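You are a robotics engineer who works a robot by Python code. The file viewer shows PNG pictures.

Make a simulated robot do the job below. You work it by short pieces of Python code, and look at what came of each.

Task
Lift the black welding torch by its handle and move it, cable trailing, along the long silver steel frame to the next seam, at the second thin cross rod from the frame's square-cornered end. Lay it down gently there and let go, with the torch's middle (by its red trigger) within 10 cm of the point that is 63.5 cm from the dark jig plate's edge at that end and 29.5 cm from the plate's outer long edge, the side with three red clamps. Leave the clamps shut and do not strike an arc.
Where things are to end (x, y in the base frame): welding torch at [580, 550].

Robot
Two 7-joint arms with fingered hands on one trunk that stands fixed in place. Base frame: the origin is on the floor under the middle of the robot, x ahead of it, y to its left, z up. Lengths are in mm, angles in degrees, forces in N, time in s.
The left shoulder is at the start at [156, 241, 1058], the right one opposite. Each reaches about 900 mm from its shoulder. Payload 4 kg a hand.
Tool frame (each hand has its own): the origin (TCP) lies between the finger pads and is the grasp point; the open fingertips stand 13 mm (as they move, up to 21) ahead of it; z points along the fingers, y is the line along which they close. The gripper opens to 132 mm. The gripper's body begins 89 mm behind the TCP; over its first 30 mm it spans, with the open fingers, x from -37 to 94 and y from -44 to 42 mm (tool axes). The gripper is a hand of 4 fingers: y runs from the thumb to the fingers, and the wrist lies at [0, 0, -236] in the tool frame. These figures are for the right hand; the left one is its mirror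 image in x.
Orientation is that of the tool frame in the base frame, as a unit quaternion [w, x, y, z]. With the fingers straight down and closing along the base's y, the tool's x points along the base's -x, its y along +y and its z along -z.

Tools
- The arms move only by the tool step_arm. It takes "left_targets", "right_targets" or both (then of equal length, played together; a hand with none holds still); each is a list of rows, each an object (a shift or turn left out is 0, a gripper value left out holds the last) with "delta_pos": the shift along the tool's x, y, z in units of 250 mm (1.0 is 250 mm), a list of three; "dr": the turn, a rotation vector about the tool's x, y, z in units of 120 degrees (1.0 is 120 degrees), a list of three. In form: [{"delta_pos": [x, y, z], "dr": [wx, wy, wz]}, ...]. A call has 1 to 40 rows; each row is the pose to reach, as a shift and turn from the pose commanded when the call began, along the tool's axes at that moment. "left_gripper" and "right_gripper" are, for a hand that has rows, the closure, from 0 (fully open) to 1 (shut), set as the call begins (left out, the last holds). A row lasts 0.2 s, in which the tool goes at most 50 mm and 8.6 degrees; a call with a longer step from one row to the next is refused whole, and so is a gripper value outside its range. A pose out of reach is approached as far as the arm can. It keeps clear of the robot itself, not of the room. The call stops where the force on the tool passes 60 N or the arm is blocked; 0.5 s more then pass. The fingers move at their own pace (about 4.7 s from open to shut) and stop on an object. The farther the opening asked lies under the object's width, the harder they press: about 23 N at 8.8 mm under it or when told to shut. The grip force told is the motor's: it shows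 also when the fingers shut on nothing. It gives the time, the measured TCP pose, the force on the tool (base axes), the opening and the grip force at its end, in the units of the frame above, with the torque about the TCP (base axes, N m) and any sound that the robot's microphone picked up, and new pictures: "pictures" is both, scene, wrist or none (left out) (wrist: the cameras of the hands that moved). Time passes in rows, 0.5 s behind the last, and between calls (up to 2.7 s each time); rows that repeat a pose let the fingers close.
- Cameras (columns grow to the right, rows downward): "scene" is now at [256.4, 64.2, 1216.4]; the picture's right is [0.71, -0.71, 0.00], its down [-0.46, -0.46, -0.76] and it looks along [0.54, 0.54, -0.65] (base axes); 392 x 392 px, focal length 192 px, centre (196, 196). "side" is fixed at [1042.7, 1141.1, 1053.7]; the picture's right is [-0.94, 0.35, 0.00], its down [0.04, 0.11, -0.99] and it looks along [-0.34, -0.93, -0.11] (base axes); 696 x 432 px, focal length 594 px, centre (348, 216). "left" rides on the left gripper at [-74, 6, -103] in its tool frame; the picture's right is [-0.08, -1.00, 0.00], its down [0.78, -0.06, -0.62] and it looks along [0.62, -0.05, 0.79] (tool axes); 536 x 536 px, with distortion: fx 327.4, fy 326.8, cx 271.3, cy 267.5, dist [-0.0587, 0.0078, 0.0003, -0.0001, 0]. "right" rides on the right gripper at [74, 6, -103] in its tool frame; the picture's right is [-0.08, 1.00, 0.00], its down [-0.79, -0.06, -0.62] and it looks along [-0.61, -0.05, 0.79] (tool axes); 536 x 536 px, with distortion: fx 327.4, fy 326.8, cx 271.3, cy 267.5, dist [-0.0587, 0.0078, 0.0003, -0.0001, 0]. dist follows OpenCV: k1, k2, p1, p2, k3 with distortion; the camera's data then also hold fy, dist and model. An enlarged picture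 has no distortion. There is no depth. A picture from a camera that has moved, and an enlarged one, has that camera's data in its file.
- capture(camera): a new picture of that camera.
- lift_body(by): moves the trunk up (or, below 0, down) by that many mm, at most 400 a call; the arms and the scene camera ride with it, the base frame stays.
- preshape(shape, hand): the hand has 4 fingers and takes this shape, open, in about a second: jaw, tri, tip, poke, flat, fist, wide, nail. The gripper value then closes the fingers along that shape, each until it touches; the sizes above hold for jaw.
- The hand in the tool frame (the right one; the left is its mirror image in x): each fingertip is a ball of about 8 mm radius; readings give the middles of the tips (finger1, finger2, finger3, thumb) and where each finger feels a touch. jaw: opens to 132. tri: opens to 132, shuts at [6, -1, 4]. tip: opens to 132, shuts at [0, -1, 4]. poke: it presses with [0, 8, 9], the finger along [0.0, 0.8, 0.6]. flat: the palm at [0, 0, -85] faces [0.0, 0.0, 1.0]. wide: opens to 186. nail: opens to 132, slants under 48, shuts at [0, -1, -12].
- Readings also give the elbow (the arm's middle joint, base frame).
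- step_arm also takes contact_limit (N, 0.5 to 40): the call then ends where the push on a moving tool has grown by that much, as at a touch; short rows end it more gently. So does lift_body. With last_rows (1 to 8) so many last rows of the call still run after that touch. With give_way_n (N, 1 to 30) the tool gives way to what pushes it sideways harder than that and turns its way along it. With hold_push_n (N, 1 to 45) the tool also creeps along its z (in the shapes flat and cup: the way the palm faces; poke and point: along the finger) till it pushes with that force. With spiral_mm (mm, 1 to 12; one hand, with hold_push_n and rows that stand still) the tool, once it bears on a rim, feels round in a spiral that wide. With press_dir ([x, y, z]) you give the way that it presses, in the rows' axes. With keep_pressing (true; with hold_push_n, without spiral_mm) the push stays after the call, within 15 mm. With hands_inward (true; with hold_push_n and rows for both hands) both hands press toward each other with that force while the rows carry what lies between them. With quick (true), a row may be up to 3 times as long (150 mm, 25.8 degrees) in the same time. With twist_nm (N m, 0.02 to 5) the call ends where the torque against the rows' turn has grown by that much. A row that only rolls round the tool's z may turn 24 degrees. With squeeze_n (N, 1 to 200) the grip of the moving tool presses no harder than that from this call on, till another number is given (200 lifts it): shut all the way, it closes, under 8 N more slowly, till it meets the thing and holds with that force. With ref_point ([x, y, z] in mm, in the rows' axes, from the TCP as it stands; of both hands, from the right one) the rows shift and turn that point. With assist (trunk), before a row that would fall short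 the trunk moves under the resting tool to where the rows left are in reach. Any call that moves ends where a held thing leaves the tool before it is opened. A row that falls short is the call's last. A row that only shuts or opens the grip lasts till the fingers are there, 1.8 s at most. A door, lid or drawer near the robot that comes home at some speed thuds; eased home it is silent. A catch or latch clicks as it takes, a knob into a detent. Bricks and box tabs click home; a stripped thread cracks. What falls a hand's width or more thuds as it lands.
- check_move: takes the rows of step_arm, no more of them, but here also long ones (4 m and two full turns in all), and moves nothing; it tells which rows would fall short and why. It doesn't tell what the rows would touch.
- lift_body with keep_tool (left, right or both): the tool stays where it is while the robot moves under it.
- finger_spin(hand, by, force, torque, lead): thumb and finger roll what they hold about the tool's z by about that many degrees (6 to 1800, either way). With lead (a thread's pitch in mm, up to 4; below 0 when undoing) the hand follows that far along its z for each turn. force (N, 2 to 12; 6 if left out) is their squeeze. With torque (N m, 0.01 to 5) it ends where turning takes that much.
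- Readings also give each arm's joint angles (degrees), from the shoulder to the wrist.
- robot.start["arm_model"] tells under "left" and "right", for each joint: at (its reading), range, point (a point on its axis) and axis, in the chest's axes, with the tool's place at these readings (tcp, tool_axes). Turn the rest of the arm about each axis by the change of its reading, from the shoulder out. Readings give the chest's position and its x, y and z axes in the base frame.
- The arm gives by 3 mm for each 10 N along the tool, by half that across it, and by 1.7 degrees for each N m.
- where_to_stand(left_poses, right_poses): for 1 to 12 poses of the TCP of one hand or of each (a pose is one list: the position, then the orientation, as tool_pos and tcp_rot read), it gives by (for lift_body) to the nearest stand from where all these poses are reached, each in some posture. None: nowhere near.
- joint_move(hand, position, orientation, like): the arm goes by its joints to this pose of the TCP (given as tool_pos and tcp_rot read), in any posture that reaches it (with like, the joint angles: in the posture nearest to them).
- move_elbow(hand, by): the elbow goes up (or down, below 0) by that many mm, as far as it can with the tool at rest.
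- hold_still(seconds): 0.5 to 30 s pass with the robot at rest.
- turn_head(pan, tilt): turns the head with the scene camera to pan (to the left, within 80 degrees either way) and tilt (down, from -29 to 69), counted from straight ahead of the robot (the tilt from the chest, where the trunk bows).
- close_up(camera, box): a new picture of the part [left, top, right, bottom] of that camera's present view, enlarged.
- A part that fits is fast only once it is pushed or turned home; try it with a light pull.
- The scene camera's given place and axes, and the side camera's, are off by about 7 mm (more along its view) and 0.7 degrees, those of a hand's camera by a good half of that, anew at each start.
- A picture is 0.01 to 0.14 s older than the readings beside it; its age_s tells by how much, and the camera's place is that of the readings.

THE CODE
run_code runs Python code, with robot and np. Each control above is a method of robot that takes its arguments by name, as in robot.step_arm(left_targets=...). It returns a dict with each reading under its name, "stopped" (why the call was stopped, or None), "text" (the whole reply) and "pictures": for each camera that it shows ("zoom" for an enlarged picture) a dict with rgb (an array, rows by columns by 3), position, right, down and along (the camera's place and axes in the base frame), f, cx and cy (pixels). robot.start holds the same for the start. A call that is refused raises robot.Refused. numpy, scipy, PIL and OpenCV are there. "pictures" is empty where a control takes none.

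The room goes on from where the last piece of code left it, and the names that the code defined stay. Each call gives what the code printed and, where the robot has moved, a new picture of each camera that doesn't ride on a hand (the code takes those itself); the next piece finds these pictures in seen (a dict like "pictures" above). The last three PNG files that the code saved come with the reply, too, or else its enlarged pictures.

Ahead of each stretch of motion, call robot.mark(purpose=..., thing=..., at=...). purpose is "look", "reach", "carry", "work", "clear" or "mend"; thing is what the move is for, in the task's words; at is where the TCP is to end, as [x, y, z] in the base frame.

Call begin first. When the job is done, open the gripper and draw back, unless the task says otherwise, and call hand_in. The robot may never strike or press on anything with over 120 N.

Request:
begin()

```text
The code runs in /workdir/runs/start0.
time: 0.0
left_tool_pos: [416.8, 482.6, 1056.8]
left_tcp_rot: [0.0, 0.001, 1.0, -0.002]
left_wrist_force: [0.4, 0.0, 0.6]
left_torque: [-0.03, 0.01, 0.01]
left_finger_gap: 132.1
left_gripper_force: 0.0
left_shape: jaw
left_fingertips: [[-22.6, 74.3, 5.4], [0.1, 73.8, 4.9], [23.6, 73.2, 4.5], [-0.6, -76.0, 4.7]]
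left_joint angles: [169.6, -16.5, -76.6, 110.7, 38.5, -79.0, 7.6]
left_elbow: [353.9, 173.2, 1331.6]
right_tool_pos: [548.1, 96.9, 971.8]
right_tcp_rot: [0.001, 0.0, 1.0, 0.0]
right_wrist_force: [0.1, 0.4, 0.3]
right_torque: [0.02, -0.02, 0.0]
right_finger_gap: 132.0
right_gripper_force: 0.1
right_shape: jaw
right_fingertips: [[23.0, 73.7, 5.0], [0.1, 73.9, 4.7], [-22.5, 73.5, 5.9], [0.3, -75.8, 4.3]]
right_joint angles: [157.7, -5.4, 62.2, 81.8, -40.1, -72.7, -22.1]
right_elbow: [413.1, -183.9, 1279.6]
trunk travel left (down, up): [-78.0, 273.0]
chest position: [137.5, 0.2, 1067.4]
chest axes: [[0.9098, 0.0, -0.4151], [0.0, 1.0, 0.0], [0.4151, 0.0, 0.9098]]
head pan, tilt: [44.9, 40.6]
at 0 s; pictures: scene, side
```

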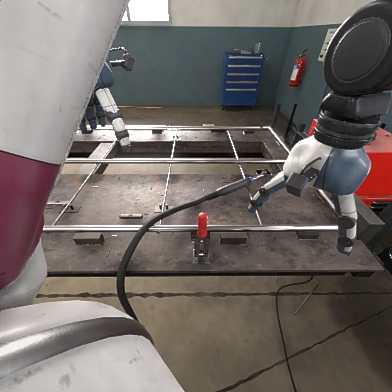

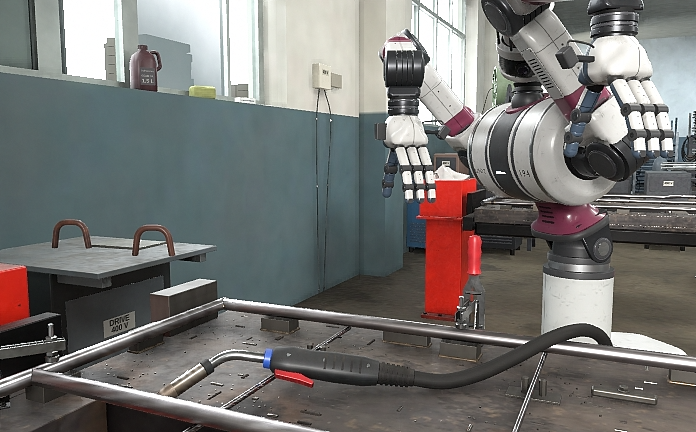

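```python
from PIL import Image
import cv2, json
S=robot.start
print(S.keys())
for k,p in S['pictures'].items():
    print(k,{a:b for a,b in p.items() if a!='rgb'})
print(S['arm_model'])
pics={}
for c in ['left','right']:
    r=robot.capture(camera=c)
    p=r['pictures'][c]; pics[c]=p
    print(c,{a:b for a,b in p.items() if a!='rgb'})
    Image.fromarray(p['rgb']).resize((1072,1072),Image.LANCZOS).save(c+'0.png')
r=robot.close_up(camera='scene',box=[130,120,330,280])
print(r['pictures'].keys())
p=r['pictures']['zoom'];pics['sz']=p
print({a:b for a,b in p.items() if a!='rgb'},p['rgb'].shape)
Image.fromarray(p['rgb']).save('sz.png')
```

```text
dict_keys(['stopped', 'text', 'time', 'left_tool_pos', 'left_tcp_rot', 'left_wrist_force', 'left_torque', 'left_finger_gap', 'left_gripper_force', 'left_shape', 'left_fingertips', 'left_joint angles', 'left_elbow', 'right_tool_pos', 'right_tcp_rot', 'right_wrist_force', 'right_torque', 'right_finger_gap', 'right_gripper_force', 'right_shape', 'right_fingertips', 'right_joint angles', 'right_elbow', 'trunk travel left (down, up)', 'chest position', 'chest axes', 'head pan, tilt', 'pictures', 'arm_model'])
scene {'position': array([ 256.4,   64.2, 1216.4]), 'right': array([ 0.7061, -0.7082,  0.    ]), 'down': array([-0.4608, -0.4594, -0.7593]), 'along': array([ 0.5377,  0.5361, -0.6507]), 'f': 191.9, 'cx': 196.0, 'cy': 196.0, 'age_s': 0.033}
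right {'position': array([ 472.7,  102.5, 1074.9]), 'right': array([7.84e-02, 9.97e-01, 3.00e-04]), 'down': array([ 0.7858, -0.062 ,  0.6152]), 'along': array([ 0.6134, -0.048 , -0.7883]), 'f': 327.4, 'cx': 271.3, 'cy': 267.5, 'fy': 326.8, 'dist': array([-0.0587,  0.0078,  0.0003, -0.0001,  0.    ]), 'model': 'radial', 'age_s': 0.04}
left {'position': array([ 491.5,  487.8, 1161.9]), 'right': array([ 0.0766, -0.9971, -0.0013]), 'down': array([-0.7845, -0.0611,  0.6171]), 'along': array([-0.6153, -0.0463, -0.7869]), 'f': 327.4, 'cx': 271.3, 'cy': 267.5, 'fy': 326.8, 'dist': array([-0.0587,  0.0078,  0.0003, -0.0001,  0.    ]), 'model': 'radial', 'age_s': 0.021}
side {'position': array([1042.7, 1141.1, 1053.7]), 'right': array([-0.9378,  0.3471,  0.    ]), 'down': array([ 0.0391,  0.1058, -0.9936]), 'along': array([-0.3449, -0.9318, -0.1128]), 'f': 593.5, 'cx': 348.0, 'cy': 216.0, 'age_s': 0.056}
{'left': {'at': [169.6, -16.48, -76.58, 110.71, 38.53, -78.96, 7.64], 'range': [[-66.0, 170.0], [-23.0, 147.0], [-147.0, 147.0], [2.0, 144.0], [-164.0, 164.0], [-115.0, 115.0], [-172.0, 172.0]], 'point': [[20.0, 170.2, 0.0], [20.0, 241.2, 0.0], [37.8, 212.0, 97.1], [87.9, 172.2, 330.7], [116.0, 272.8, 347.9], [158.8, 482.4, 322.3], [181.7, 482.4, 272.3]], 'axis': [[0.0, -1.0, 0.0], [-0.9836, 0.0, 0.1806], [-0.1732, 0.2836, -0.9432], [-0.9448, 0.2226, 0.2404], [-0.1989, -0.9728, 0.119], [0.9013, -0.1338, 0.4121], [-0.4159, -0.0005, 0.9094]], 'slides': [False, False, False, False, False, False, False], 'tcp': [257.1, 482.5, 107.3], 'tool_axes': [[-0.9094, 0.0009, -0.4159], [0.0006, 1.0, 0.0008], [0.4159, 0.0005, -0.9094]]}, 'right': {'at': [157.72, -5.39, 62.15, 81.78, -40.1, -72.74, -22.12], 'range': [[-66.0, 170.0], [-23.0, 147.0], [-147.0, 147.0], [2.0, 144.0], [-164.0, 164.0], [-115.0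, 115.0], [-172.0, 172.0]], 'point': [[20.0, -170.2, 0.0], [20.0, -241.2, 0.0], [58.9, -231.5, 94.9], [161.8, -182.2, 308.4], [217.1, -93.5, 325.1], [314.1, 97.1, 299.3], [337.0, 97.1, 249.3]], 'axis': [[0.0, -1.0, 0.0], [0.9253, 0.0, -0.3792], [0.3775, 0.094, 0.9212], [-0.8348, 0.4651, 0.2946], [0.4506, 0.8847, -0.1198], [0.8423, -0.3769, 0.3853], [0.4161, 0.0004, -0.9093]], 'slides': [False, False, False, False, False, False, False], 'tcp': [412.5, 97.2, 84.4], 'tool_axes': [[-0.9093, 0.0003, -0.4161], [0.0001, 1.0, 0.0005], [0.4161, 0.0004, -0.9093]]}}
left {'position': array([ 491.5,  487.8, 1161.9]), 'right': array([ 0.0766, -0.9971, -0.0013]), 'down': array([-0.7845, -0.0611,  0.6171]), 'along': array([-0.6153, -0.0463, -0.7869]), 'f': 327.4, 'cx': 271.3, 'cy': 267.5, 'fy': 326.8, 'dist': array([-0.0587,  0.0078,  0.0003, -0.0001,  0.    ]), 'model': 'radial', 'age_s': 0.021}
right {'position': array([ 472.7,  102.5, 1074.9]), 'right': array([7.84e-02, 9.97e-01, 3.00e-04]), 'down': array([ 0.7858, -0.062 ,  0.6152]), 'along': array([ 0.6134, -0.048 , -0.7883]), 'f': 327.4, 'cx': 271.3, 'cy': 267.5, 'fy': 326.8, 'dist': array([-0.0587,  0.0078,  0.0003, -0.0001,  0.    ]), 'model': 'radial', 'age_s': 0.04}
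dict_keys(['zoom'])
{'position': array([ 256.4,   64.2, 1216.4]), 'right': array([ 0.7061, -0.7082,  0.    ]), 'down': array([-0.4608, -0.4594, -0.7593]), 'along': array([ 0.5377,  0.5361, -0.6507]), 'f': 376.1, 'cx': 129.4, 'cy': 188.2, 'age_s': 0.033} (392, 392, 3)
at 0 s; pictures: left0.png, right0.png, sz.png
```

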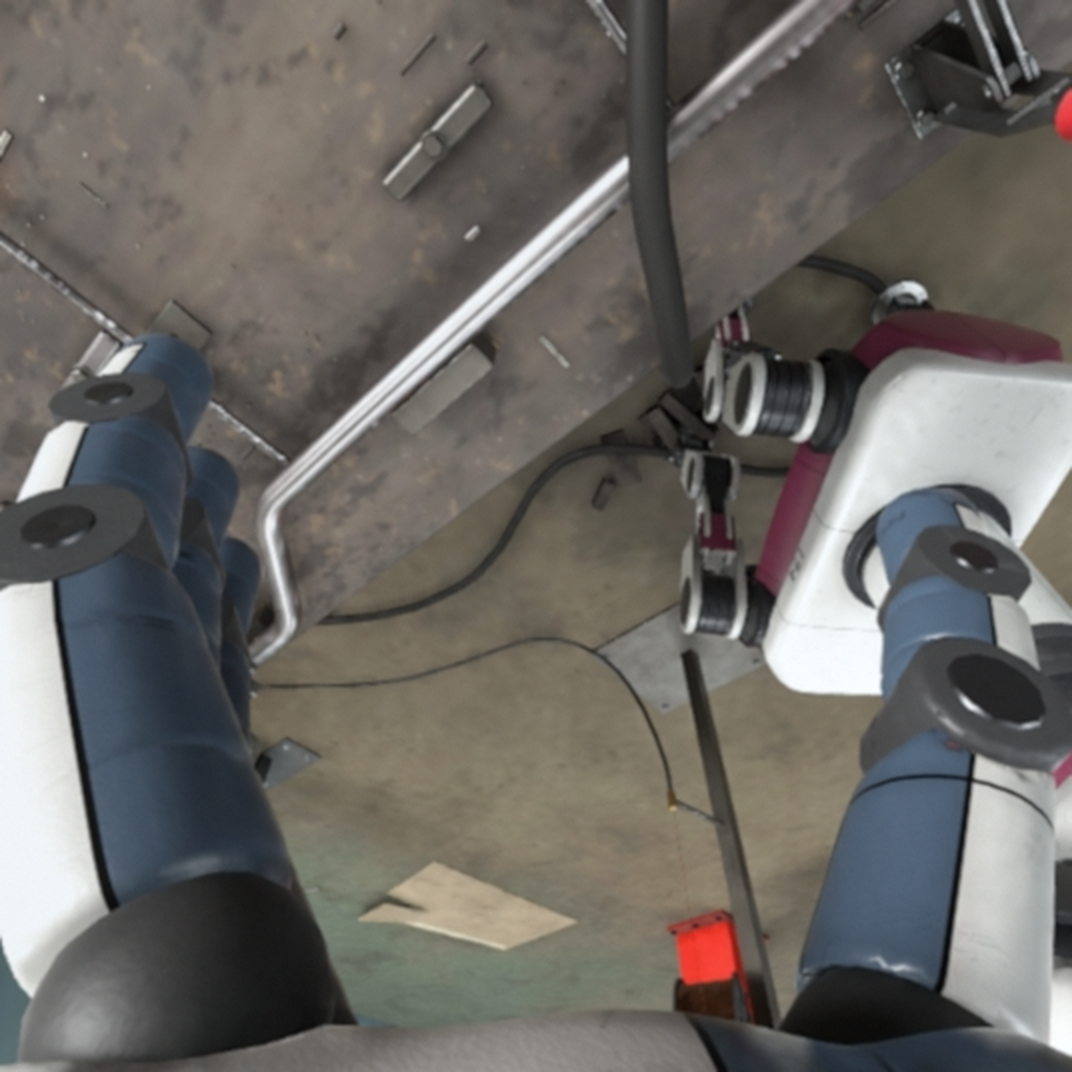

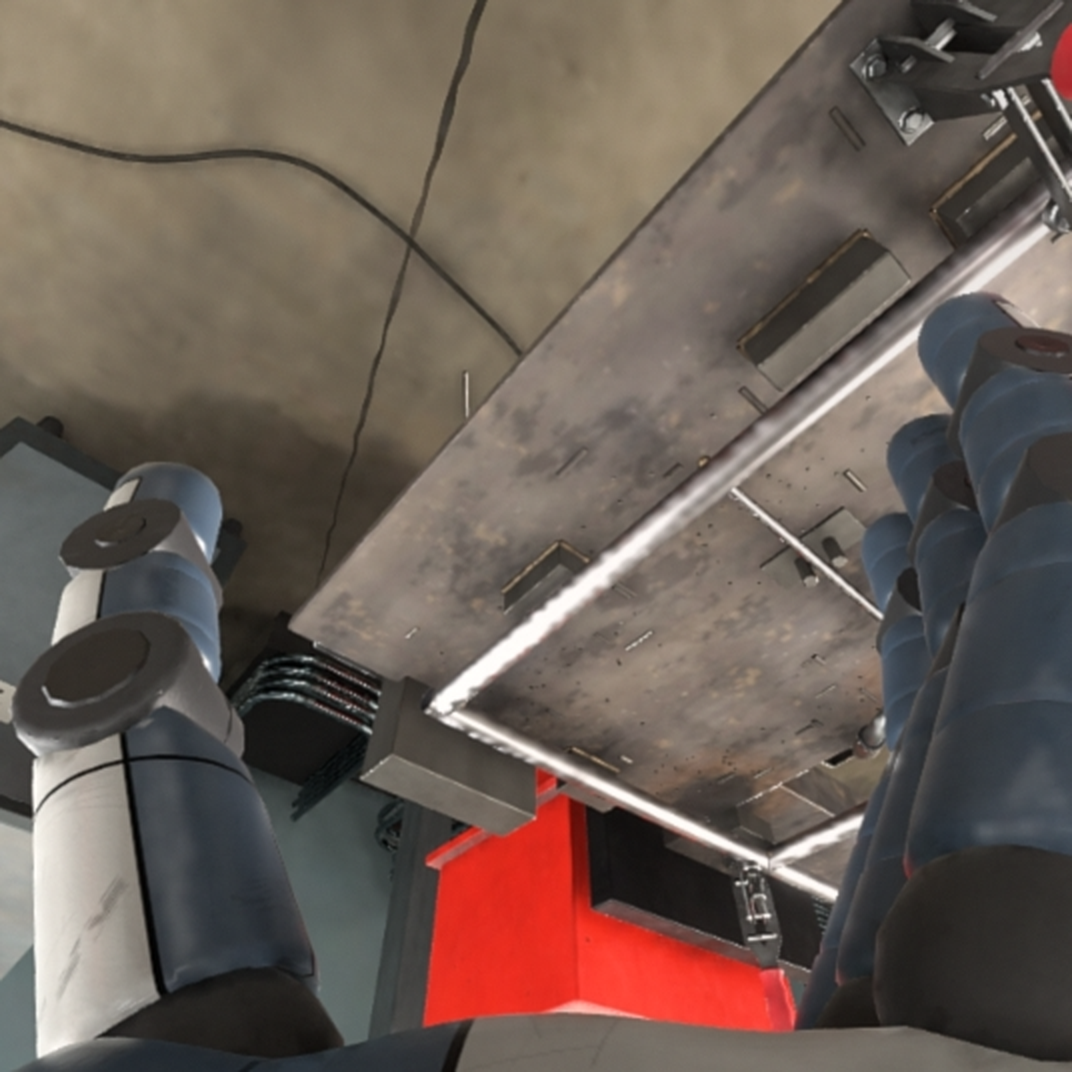

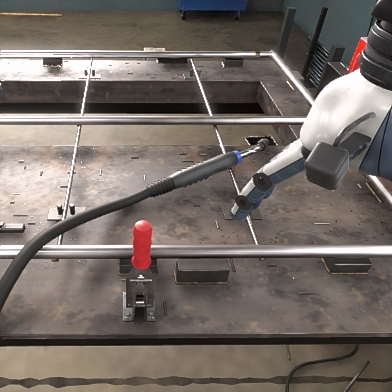

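```python
def zoom(cam,box,name,scale=None):
    p=robot.close_up(camera=cam,box=box)['pictures']['zoom']
    pics[name]=p
    im=Image.fromarray(p['rgb'])
    s=scale or (3 if im.size[0]<450 else 2)
    im.resize((im.size[0]*s,im.size[1]*s),Image.LANCZOS).save(name+'.png')
    p['s']=s
    print(name,s,p['rgb'].shape,{a:b for a,b in p.items() if a in('f','cx','cy')})
    return p
zoom('scene',[195,150,275,230],'s1')
zoom('side',[150,270,450,432],'d1')
zoom('scene',[30,80,392,392],'s2')
```

```text
s1 3 (392, 392, 3) {'f': 940.3, 'cx': 4.9, 'cy': 225.4}
d1 2 (432, 696, 3) {'f': 1376.8, 'cx': 459.4, 'cy': -69.1}
s2 3 (392, 392, 3) {'f': 207.8, 'cx': 179.8, 'cy': 179.8}
at 0 s; pictures: s1.png, d1.png, s2.png
```

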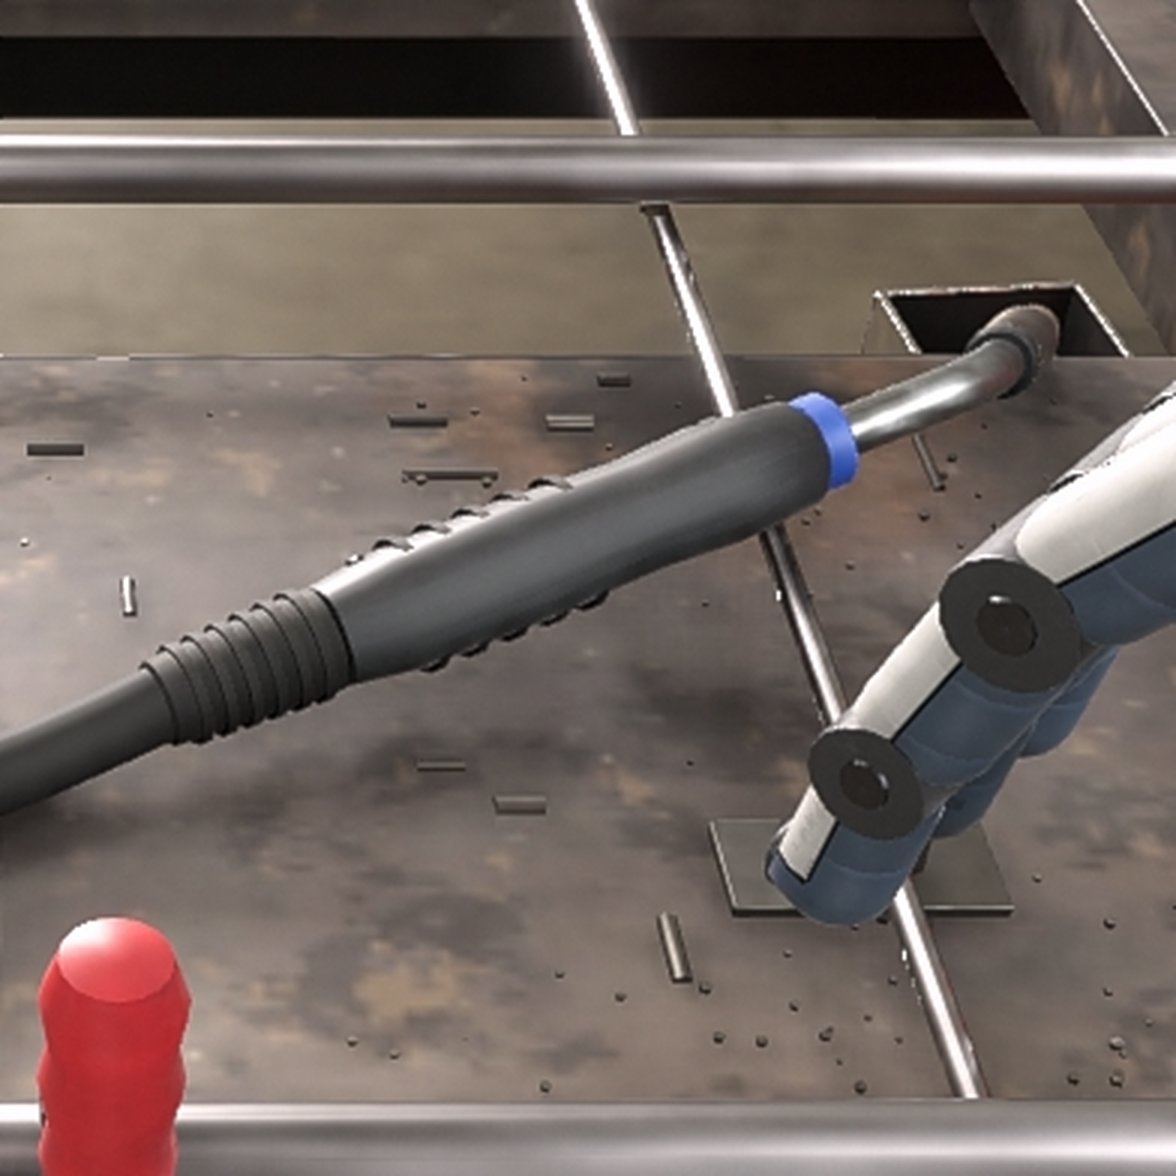

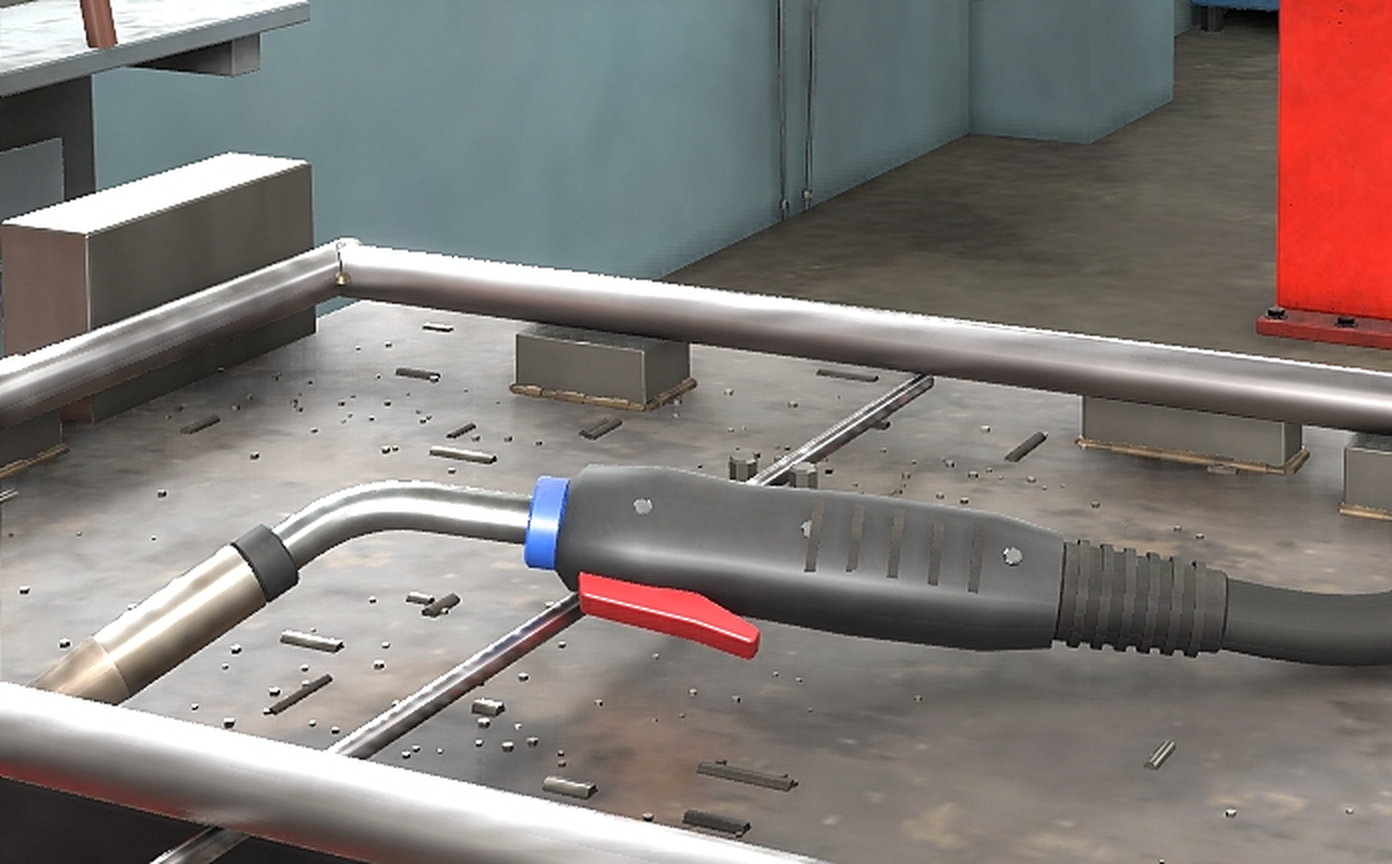

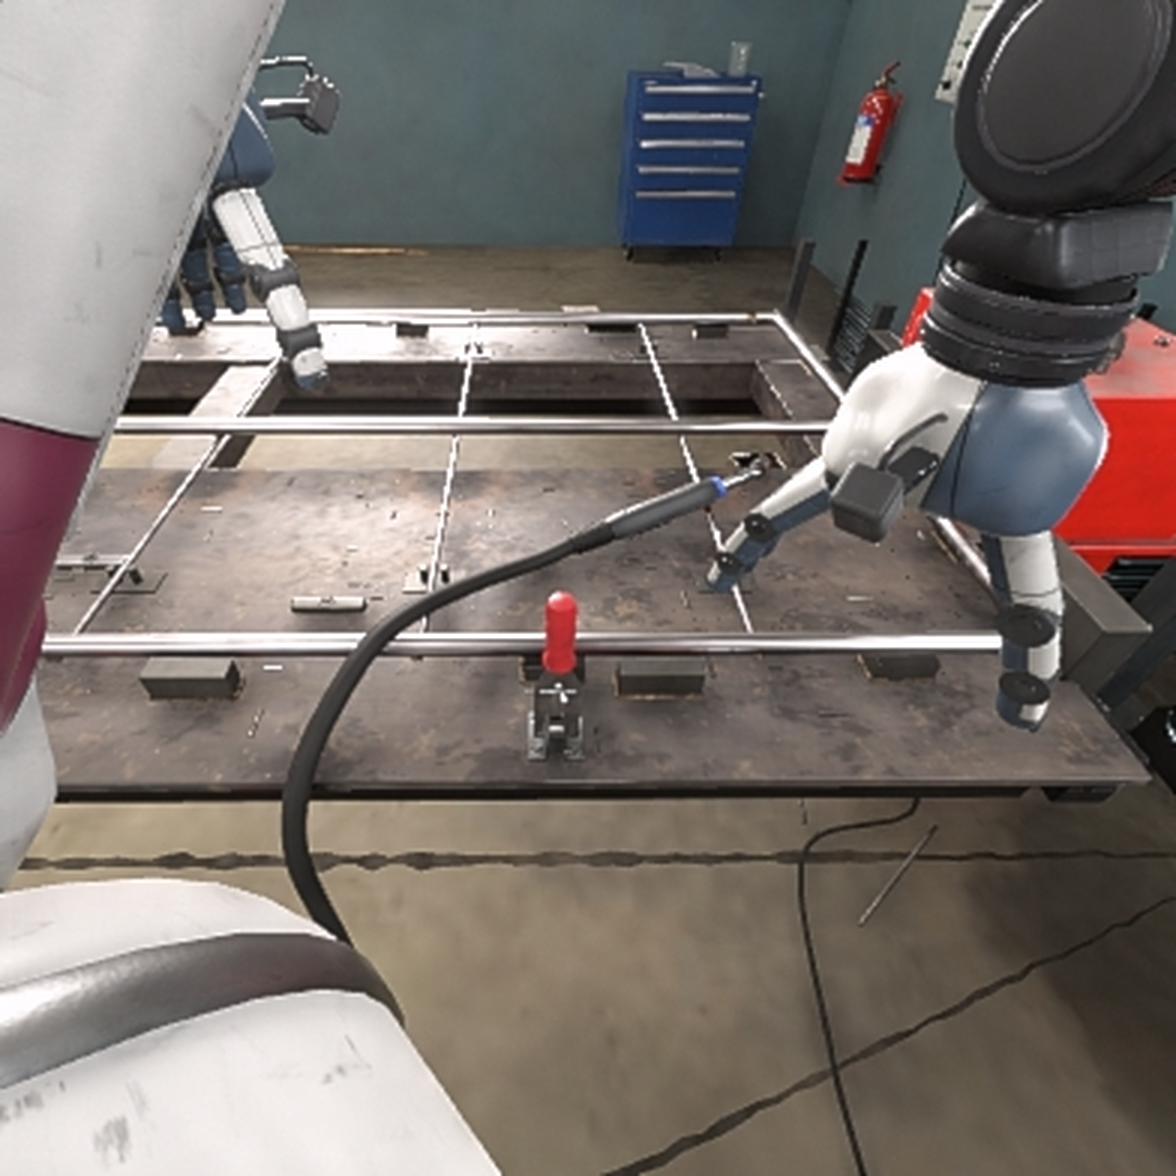

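```python
np.set_printoptions(precision=1,suppress=True)
def ray(p,u,v,s=None):
    s=s or p.get('s',1)
    u=u/s;v=v/s
    if 'dist' in p and p['dist'] is not None:
        K=np.array([[p['f'],0,p['cx']],[0,p.get('fy',p['f']),p['cy']],[0,0,1]])
        x,y=cv2.undistortPoints(np.array([[[u,v]]],float),K,np.array(p['dist']))[0,0]
    else:
        x=(u-p['cx'])/p['f'];y=(v-p['cy'])/p['f']
    d=np.array(p['along'])+x*np.array(p['right'])+y*np.array(p['down'])
    return np.array(p['position'],float),d/np.linalg.norm(d)
def tri(*rs):
    A=np.zeros((3,3));b=np.zeros(3)
    for o,d in rs:
        M=np.eye(3)-np.outer(d,d);A+=M;b+=M@o
    X=np.linalg.solve(A,b)
    return X,[round(float(np.linalg.norm(np.cross(X-o,d))),1) for o,d in rs]
def onz(r,z):
    o,d=r;return o+d*(z-o[2])/d[2]
def proj(p,X,s=None):
    s=s or p.get('s',1)
    d=np.array(X,float)-p['position']
    x=d@p['right']/(d@p['along']);y=d@p['down']/(d@p['along'])
    if 'dist' in p and p['dist'] is not None:
        k1,k2=p['dist'][:2];r2=x*x+y*y;k=1+k1*r2+k2*r2*r2;x*=k;y*=k
    return np.array([(x*p['f']+p['cx'])*s,(y*p.get('fy',p['f'])+p['cy'])*s])
pics['left']['s']=2;pics['right']['s']=2
s1,d1,s2=pics['s1'],pics['d1'],pics['s2']
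side=S['pictures']['side'];scene=S['pictures']['scene']
print('blue',tri(ray(s1,828,440),ray(d1,547,522)))
print('handle end',tri(ray(s1,330,635),ray(d1,1060,592)))
print('relief end',tri(ray(s1,160,705),ray(d1,1226,612)))
print('neck ring',tri(ray(s1,1005,355),ray(d1,265,562)))
print('frame corner',tri(ray(pics['right'],440,708),ray(d1,343,262)))
print('clamp top',tri(ray(s1,117,955),ray(side,474,237)))
print('rod1 fixture',tri(ray(s1,880,830),ray(d1,775,472),ray(pics['right'],822,566)))
print('plate corner',tri(ray(s2,1150,780),ray(pics['right'],289,624)))
zoom('side',[400,270,696,432],'d2')
zoom('scene',[100,150,220,270],'s3')
zoom('side',[0,290,260,432],'d3')
```

```text
blue (array([867.2, 351.9, 760.4]), [3.4, 3.4])
handle end (array([723.4, 408.4, 740.7]), [2.9, 2.9])
relief end (array([676.1, 425.4, 734.6]), [3.0, 3.0])
neck ring (array([949.2, 342.7, 754.7]), [4.2, 4.2])
frame corner (array([878.4,  -8. , 757.9]), [3.5, 3.5])
clamp top (array([483.6, 265.1, 901.2]), [2.4, 2.4])
rod1 fixture (array([770.4, 268.7, 738.1]), [7.0, 2.5, 4.7])
plate corner (array([ 799.6, -109.2,  735.2]), [4.9, 4.9])
d2 2 (432, 696, 3) {'f': 1395.4, 'cx': -122.3, 'cy': -75.9}
s3 3 (392, 392, 3) {'f': 626.8, 'cx': 313.6, 'cy': 150.3}
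d3 2 (432, 696, 3) {'f': 1588.6, 'cx': 931.6, 'cy': -146.2}
at 0 s; pictures: d2.png, s3.png, d3.png
```

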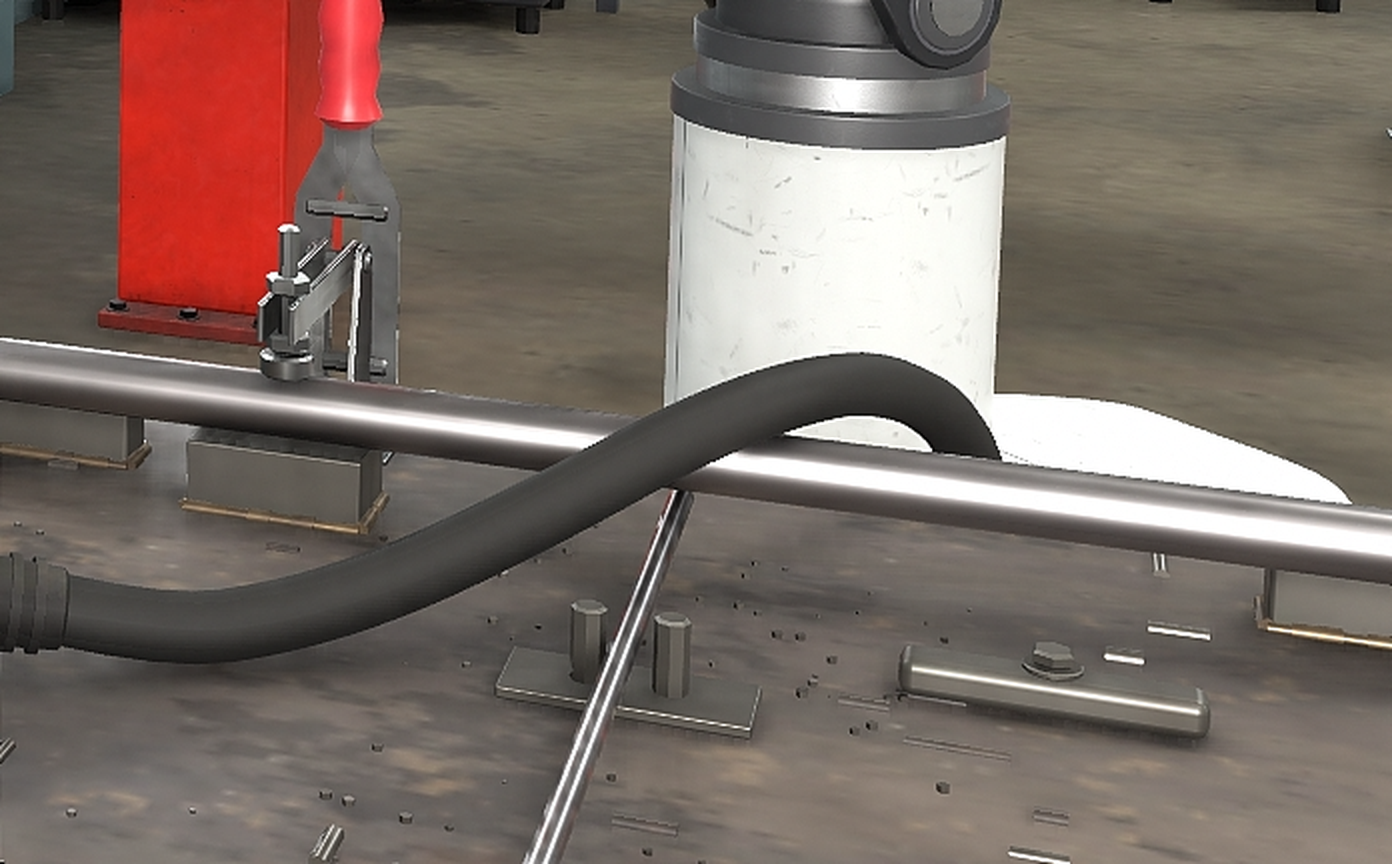

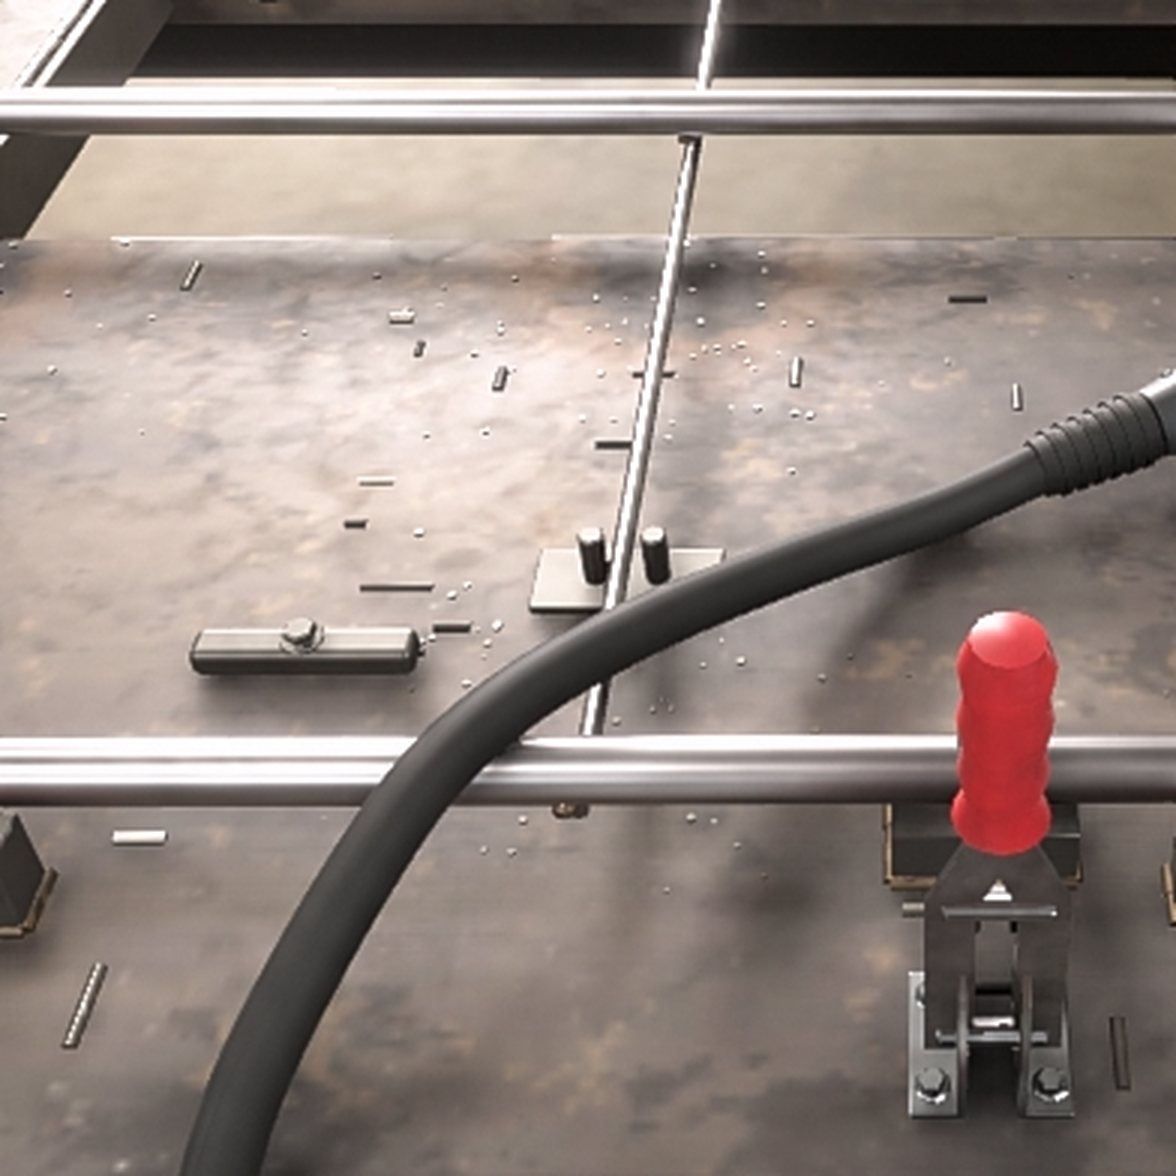

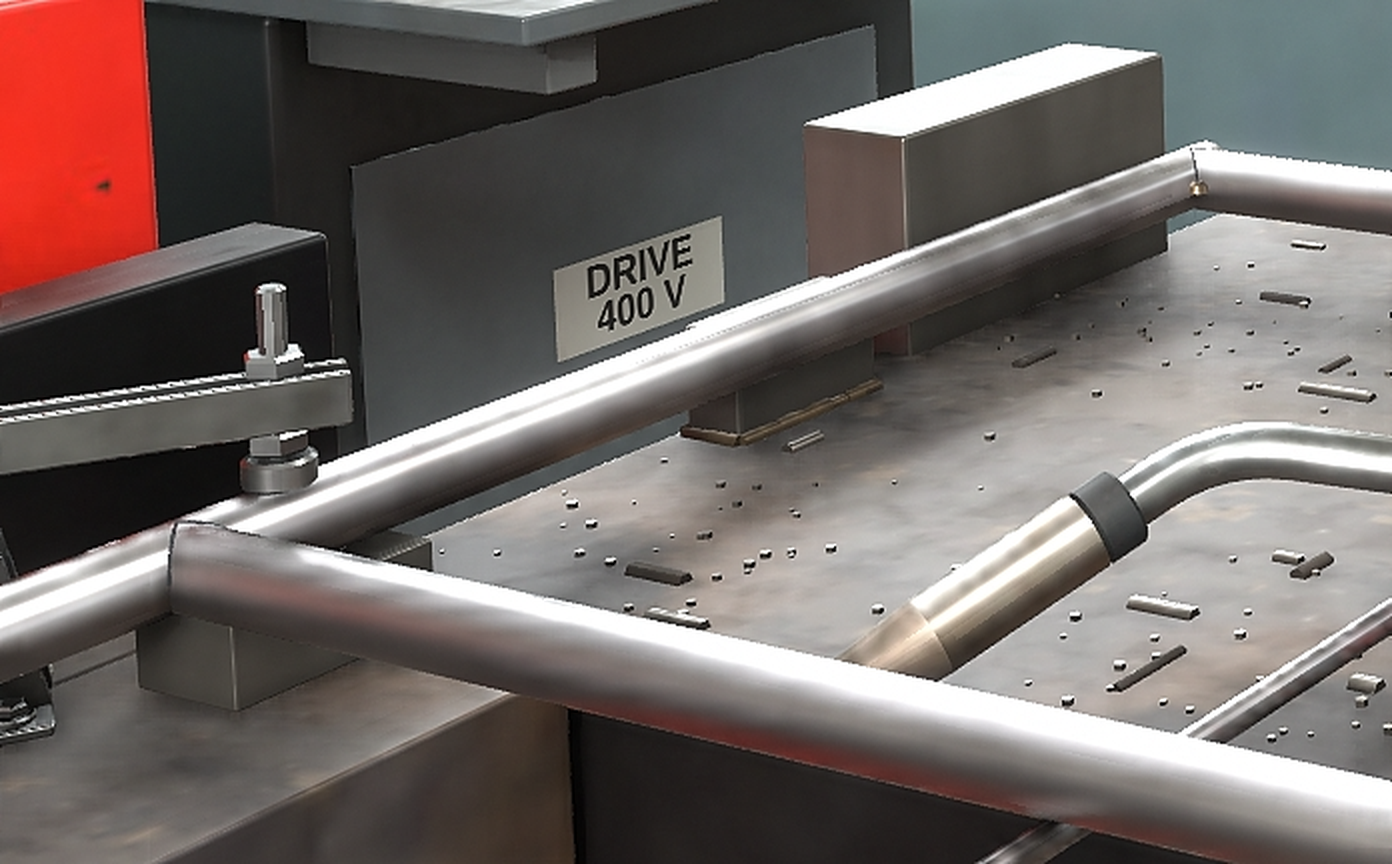

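```python
d2,s3,d3=pics['d2'],pics['s3'],pics['d3'];L=pics['left'];Rr=pics['right']
print('bolt',tri(ray(s3,301,630),ray(d2,1052,652),ray(L,432,146)))
print('bolt',tri(ray(s3,301,630),ray(d2,1052,652)),tri(ray(s3,301,630),ray(L,432,146)),tri(ray(d2,1052,652),ray(L,432,146)))
print('pinL top',tri(ray(s3,591,534),ray(d2,672,619)))
print('pinR top',tri(ray(s3,653,534),ray(d2,589,606)))
print('scrap',tri(ray(s3,1016,396),ray(d1,1160,754)))
print('scrap',tri(ray(s3,795,372),ray(d2,326,845)))
print('scrap',tri(ray(s3,396,587),ray(d2,955,748),ray(L,418,55)))
print('scrap',tri(ray(s1,450,475),ray(d1,748,775)))
print('scrap',tri(ray(s1,569,422),ray(d1,569,787)))
print('scrap',tri(ray(s1,675,947),ray(d1,1026,446),ray(Rr,853,480)))
print('clamp bolt',tri(ray(s3,1050,1082),ray(Rr,875,66)))
print('clamp bolt',tri(ray(s3,932,1082),ray(L,925,122)))
def topview(ps,z,x0=250,x1=1150,y0=-150,y1=950,sc=1):
    ys,xs=np.meshgrid(np.arange(y1,y0,-1/sc),np.arange(x1,x0,-1/sc))
    P=np.stack([xs,ys,np.full_like(xs,z)],-1)
    out=np.zeros(P.shape,np.uint8)
    for p in ps:
        d=P-p['position'];w=d@p['along']
        x=d@p['right']/w;y=d@p['down']/w
        if p.get('dist') is not None:
            k1,k2=p['dist'][:2];r2=x*x+y*y;k=1+k1*r2+k2*r2*r2;x=x*k;y=y*k
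        u=x*p['f']+p['cx']-.5;v=y*p.get('fy',p['f'])+p['cy']-.5
        im=cv2.remap(p['rgb'],u.astype('f4'),v.astype('f4'),cv2.INTER_CUBIC)
        m=(w>0)&(u>=0)&(v>=0)&(u<p['rgb'].shape[1]-1)&(v<p['rgb'].shape[0]-1)
        out[m]=im[m]
    for x in range((x0//100+1)*100,x1,100):
        r=int((x1-x)*sc);cv2.line(out,(0,r),(out.shape[1],r),(0,160,0),1);cv2.putText(out,f'x{x}',(2,r-2),0,.5,(255,255,0))
    for y in range((y0//100+1)*100,y1,100):
        c=int((y1-y)*sc);cv2.line(out,(c,0),(c,out.shape[0]),(0,160,0),1);cv2.putText(out,f'y{y}',(c+2,12),0,.5,(255,255,0))
    cv2.circle(out,(int((y1-550)*sc),int((x1-580)*sc)),int(100*sc),(255,0,255),1)
    cv2.circle(out,(int((y1-550)*sc),int((x1-580)*sc)),3,(255,0,255),-1)
    return out
Image.fromarray(topview([scene,pics['sz'],s3,s1],745)).save('top.png')
```

```text
bolt (array([430.1, 550.4, 734.7]), [5.3, 1.3, 6.5])
bolt (array([426.2, 550.5, 735.3]), [1.8, 1.8]) (array([430.7, 551. , 732.7]), [5.8, 5.8]) (array([433.5, 550.1, 735.7]), [3.6, 3.6])
pinL top (array([525.3, 510. , 743.3]), [2.8, 2.8])
pinR top (array([541.6, 493.9, 743.3]), [2.9, 2.9])
scrap (array([720.5, 476.3, 718. ]), [4.3, 4.3])
scrap (array([664.6, 553.6, 718.1]), [4.2, 4.2])
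scrap (array([473.4, 560.7, 718. ]), [6.3, 0.7, 7.0])
scrap (array([832. , 448.8, 716.7]), [4.9, 4.9])
scrap (array([879.9, 440.3, 716.8]), [5.3, 5.3])
scrap (array([690.4, 276.5, 744.6]), [3.5, 7.5, 10.9])
clamp bolt (array([491.2, 253.5, 715.5]), [0.8, 0.8])
clamp bolt (array([467.3, 269. , 729.2]), [6.8, 6.8])
at 0 s; pictures: top.png
```

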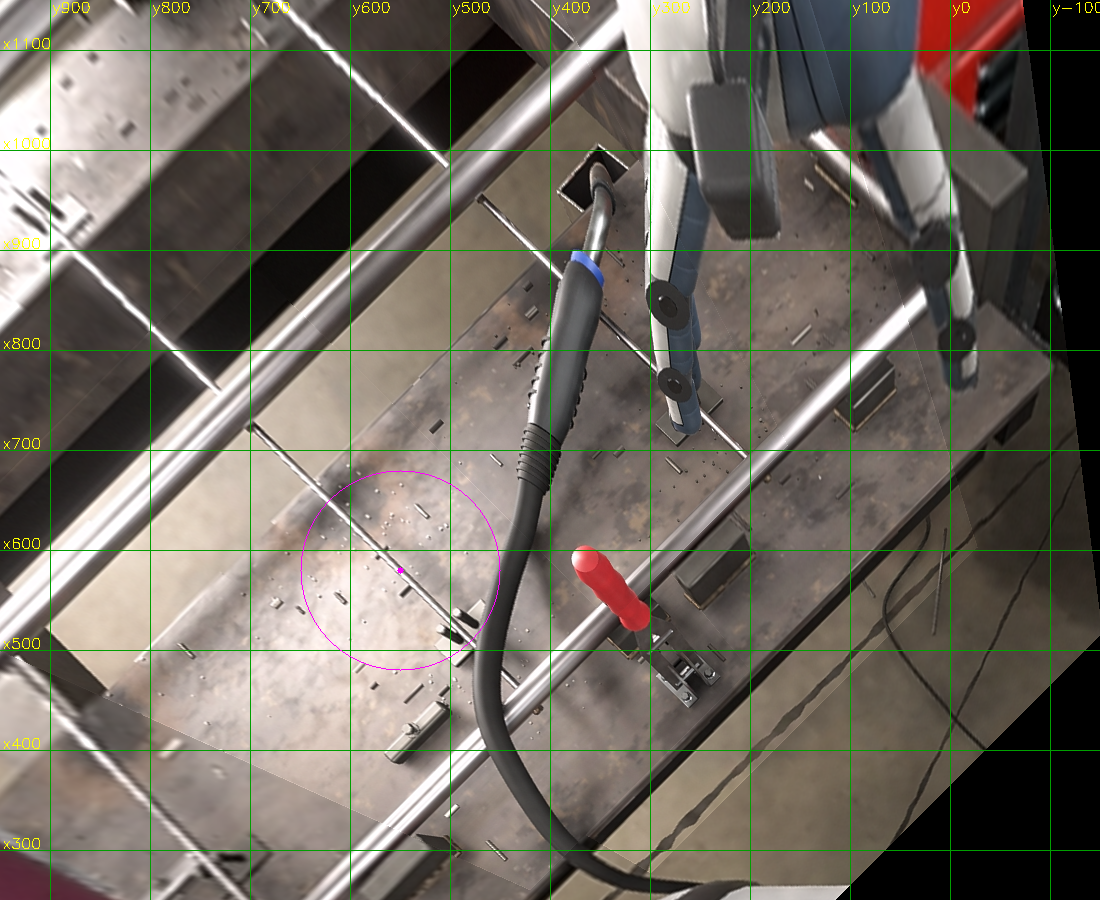

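```python
from scipy.spatial.transform import Rotation as Rot, Slerp
def q2R(q): return Rot.from_quat([q[1],q[2],q[3],q[0]])
def R2q(R): q=R.as_quat(); return [q[3],q[0],q[1],q[2]]
def rows_from(p0,R0,poses):
    return [{'delta_pos':(R0.inv().apply(np.array(p)-p0)/250).tolist(),'dr':(np.degrees((R0.inv()*R).as_rotvec())/120).tolist()} for p,R in poses]
def pose(r): return np.array(r['left_tool_pos'],float),q2R(r['left_tcp_rot'])
def ease(t): return t*t*(3-2*t)
def bez(P,t):
    P=[np.array(p,float) for p in P]
    while len(P)>1: P=[a*(1-t)+b*t for a,b in zip(P[:-1],P[1:])]
    return P[0]
def show(r):
    for k in ['stopped','time','left_tool_pos','left_tcp_rot','left_wrist_force','left_torque','left_finger_gap','left_gripper_force','left_fingertips','left_joint angles','left_elbow','chest position']:
        print(k,r.get(k))
corner=onz(ray(s2,1150,780),717);print('corner',corner, onz(ray(Rr,289,624),717))
e2=onz(ray(s2,60,785),717);uu=(e2-corner)/np.linalg.norm(e2-corner);vv=np.array([uu[1],-uu[0],0]);print(uu.round(3).tolist(),corner+635*uu+295*vv)
blue=np.array([867.2,351.9,760.4]);hend=np.array([723.4,408.4,740.7])
ax=(blue-hend)/np.linalg.norm(blue-hend)
G=blue-112*ax
def Rgrasp(ax):
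    x=-ax;y=np.cross([0,0,1],ax);y/=np.linalg.norm(y);z=np.cross(x,y)
    return Rot.from_matrix(np.stack([x,y,z],1))
RG=Rgrasp(ax);print(G,RG.as_matrix().round(3).tolist())
pre=G-RG.apply([0,0,95])
p0,R0=pose(S)
sh=np.array([-245,190,0])
print(robot.check_move(left_targets=rows_from(p0,R0,[(pre,RG),(G,RG),(G+[0,0,90],RG),(G+sh+[0,0,90],RG),(G+sh,RG)]))['text'])
print(robot.where_to_stand(left_poses=[list(G)+R2q(RG),list(G+sh)+R2q(RG)])['text'])
```

```text
corner [ 812.8 -113.   717. ] [ 823.9 -124.5  717. ]
[-0.709, 0.705, 0.0] [570.2 543.8 717. ]
[763.8 392.5 746.2] [[-0.923, 0.366, 0.118], [0.363, 0.931, -0.046], [-0.126, 0.0, -0.992]]
every row is in reach
left fingertips at the last pose, as now bent (base frame): [[567.0, 644.0, 746.0], [546.0, 653.0, 743.0], [525.0, 661.0, 740.0], [491.0, 513.0, 743.0]]
by: 0.0
at 0 s; pictures: scene, side
```

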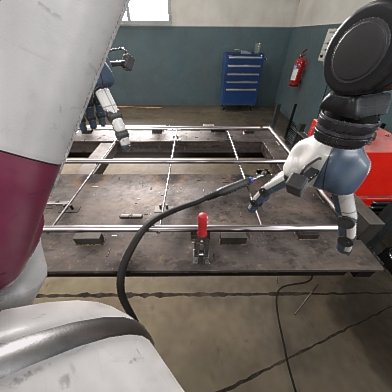

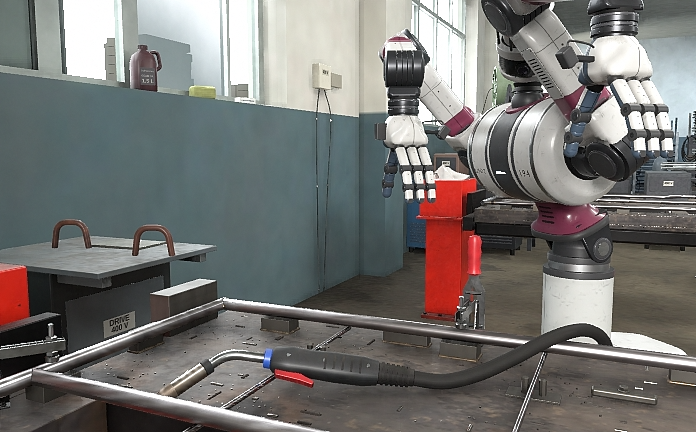

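```python
pre=G-RG.apply([0,0,80])
sl=Slerp([0,1],Rot.concatenate([R0,RG]))
N=18
ctrl=[p0,pre-RG.apply([0,0,110]),pre]
poses=[(bez(ctrl,ease((i+1)/N)),sl(ease((i+1)/N))) for i in range(N)]
print(max(np.linalg.norm(b[0]-a[0]) for a,b in zip(poses[:-1],poses[1:])))
robot.mark(purpose='reach',thing='welding torch handle',at=G.tolist())
r=robot.step_arm(left_targets=rows_from(p0,R0,poses),left_gripper=0.38,pictures='wrist')
show(r);r1=r
w1=r['pictures']['left'];w1['s']=2
w1=robot.capture(camera='left')['pictures']['left'];w1['s']=2
Image.fromarray(w1['rgb']).resize((1072,1072),Image.LANCZOS).save('w1.png')
zoom('side',[200,250,490,430],'d4')
zoom('scene',[175,125,275,225],'s4')
```

```text
40.985558999645406
stopped None
time 4.0
left_tool_pos [752.9, 396.7, 825.7]
left_tcp_rot [0.06, 0.183, 0.981, -0.011]
left_wrist_force [0.0, 0.3, -0.1]
left_torque [0.01, -0.04, 0.01]
left_finger_gap 80.3
left_gripper_force 0.0
left_fingertips [[-22.8, 49.3, 5.1], [-0.3, 49.0, 4.5], [22.7, 48.1, 5.7], [0.3, -51.3, 3.1]]
left_joint angles [133.3, -7.4, -52.1, 62.8, 62.0, -67.0, 23.7]
left_elbow [488.4, 219.1, 1152.0]
chest position [137.8, 0.1, 1067.1]
d4 2 (432, 696, 3) {'f': 1424.3, 'cx': 355.2, 'cy': -81.6}
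s4 3 (392, 392, 3) {'f': 752.2, 'cx': 82.3, 'cy': 278.3}
at 4 s; pictures: scene, side, w1.png, d4.png, s4.png
```

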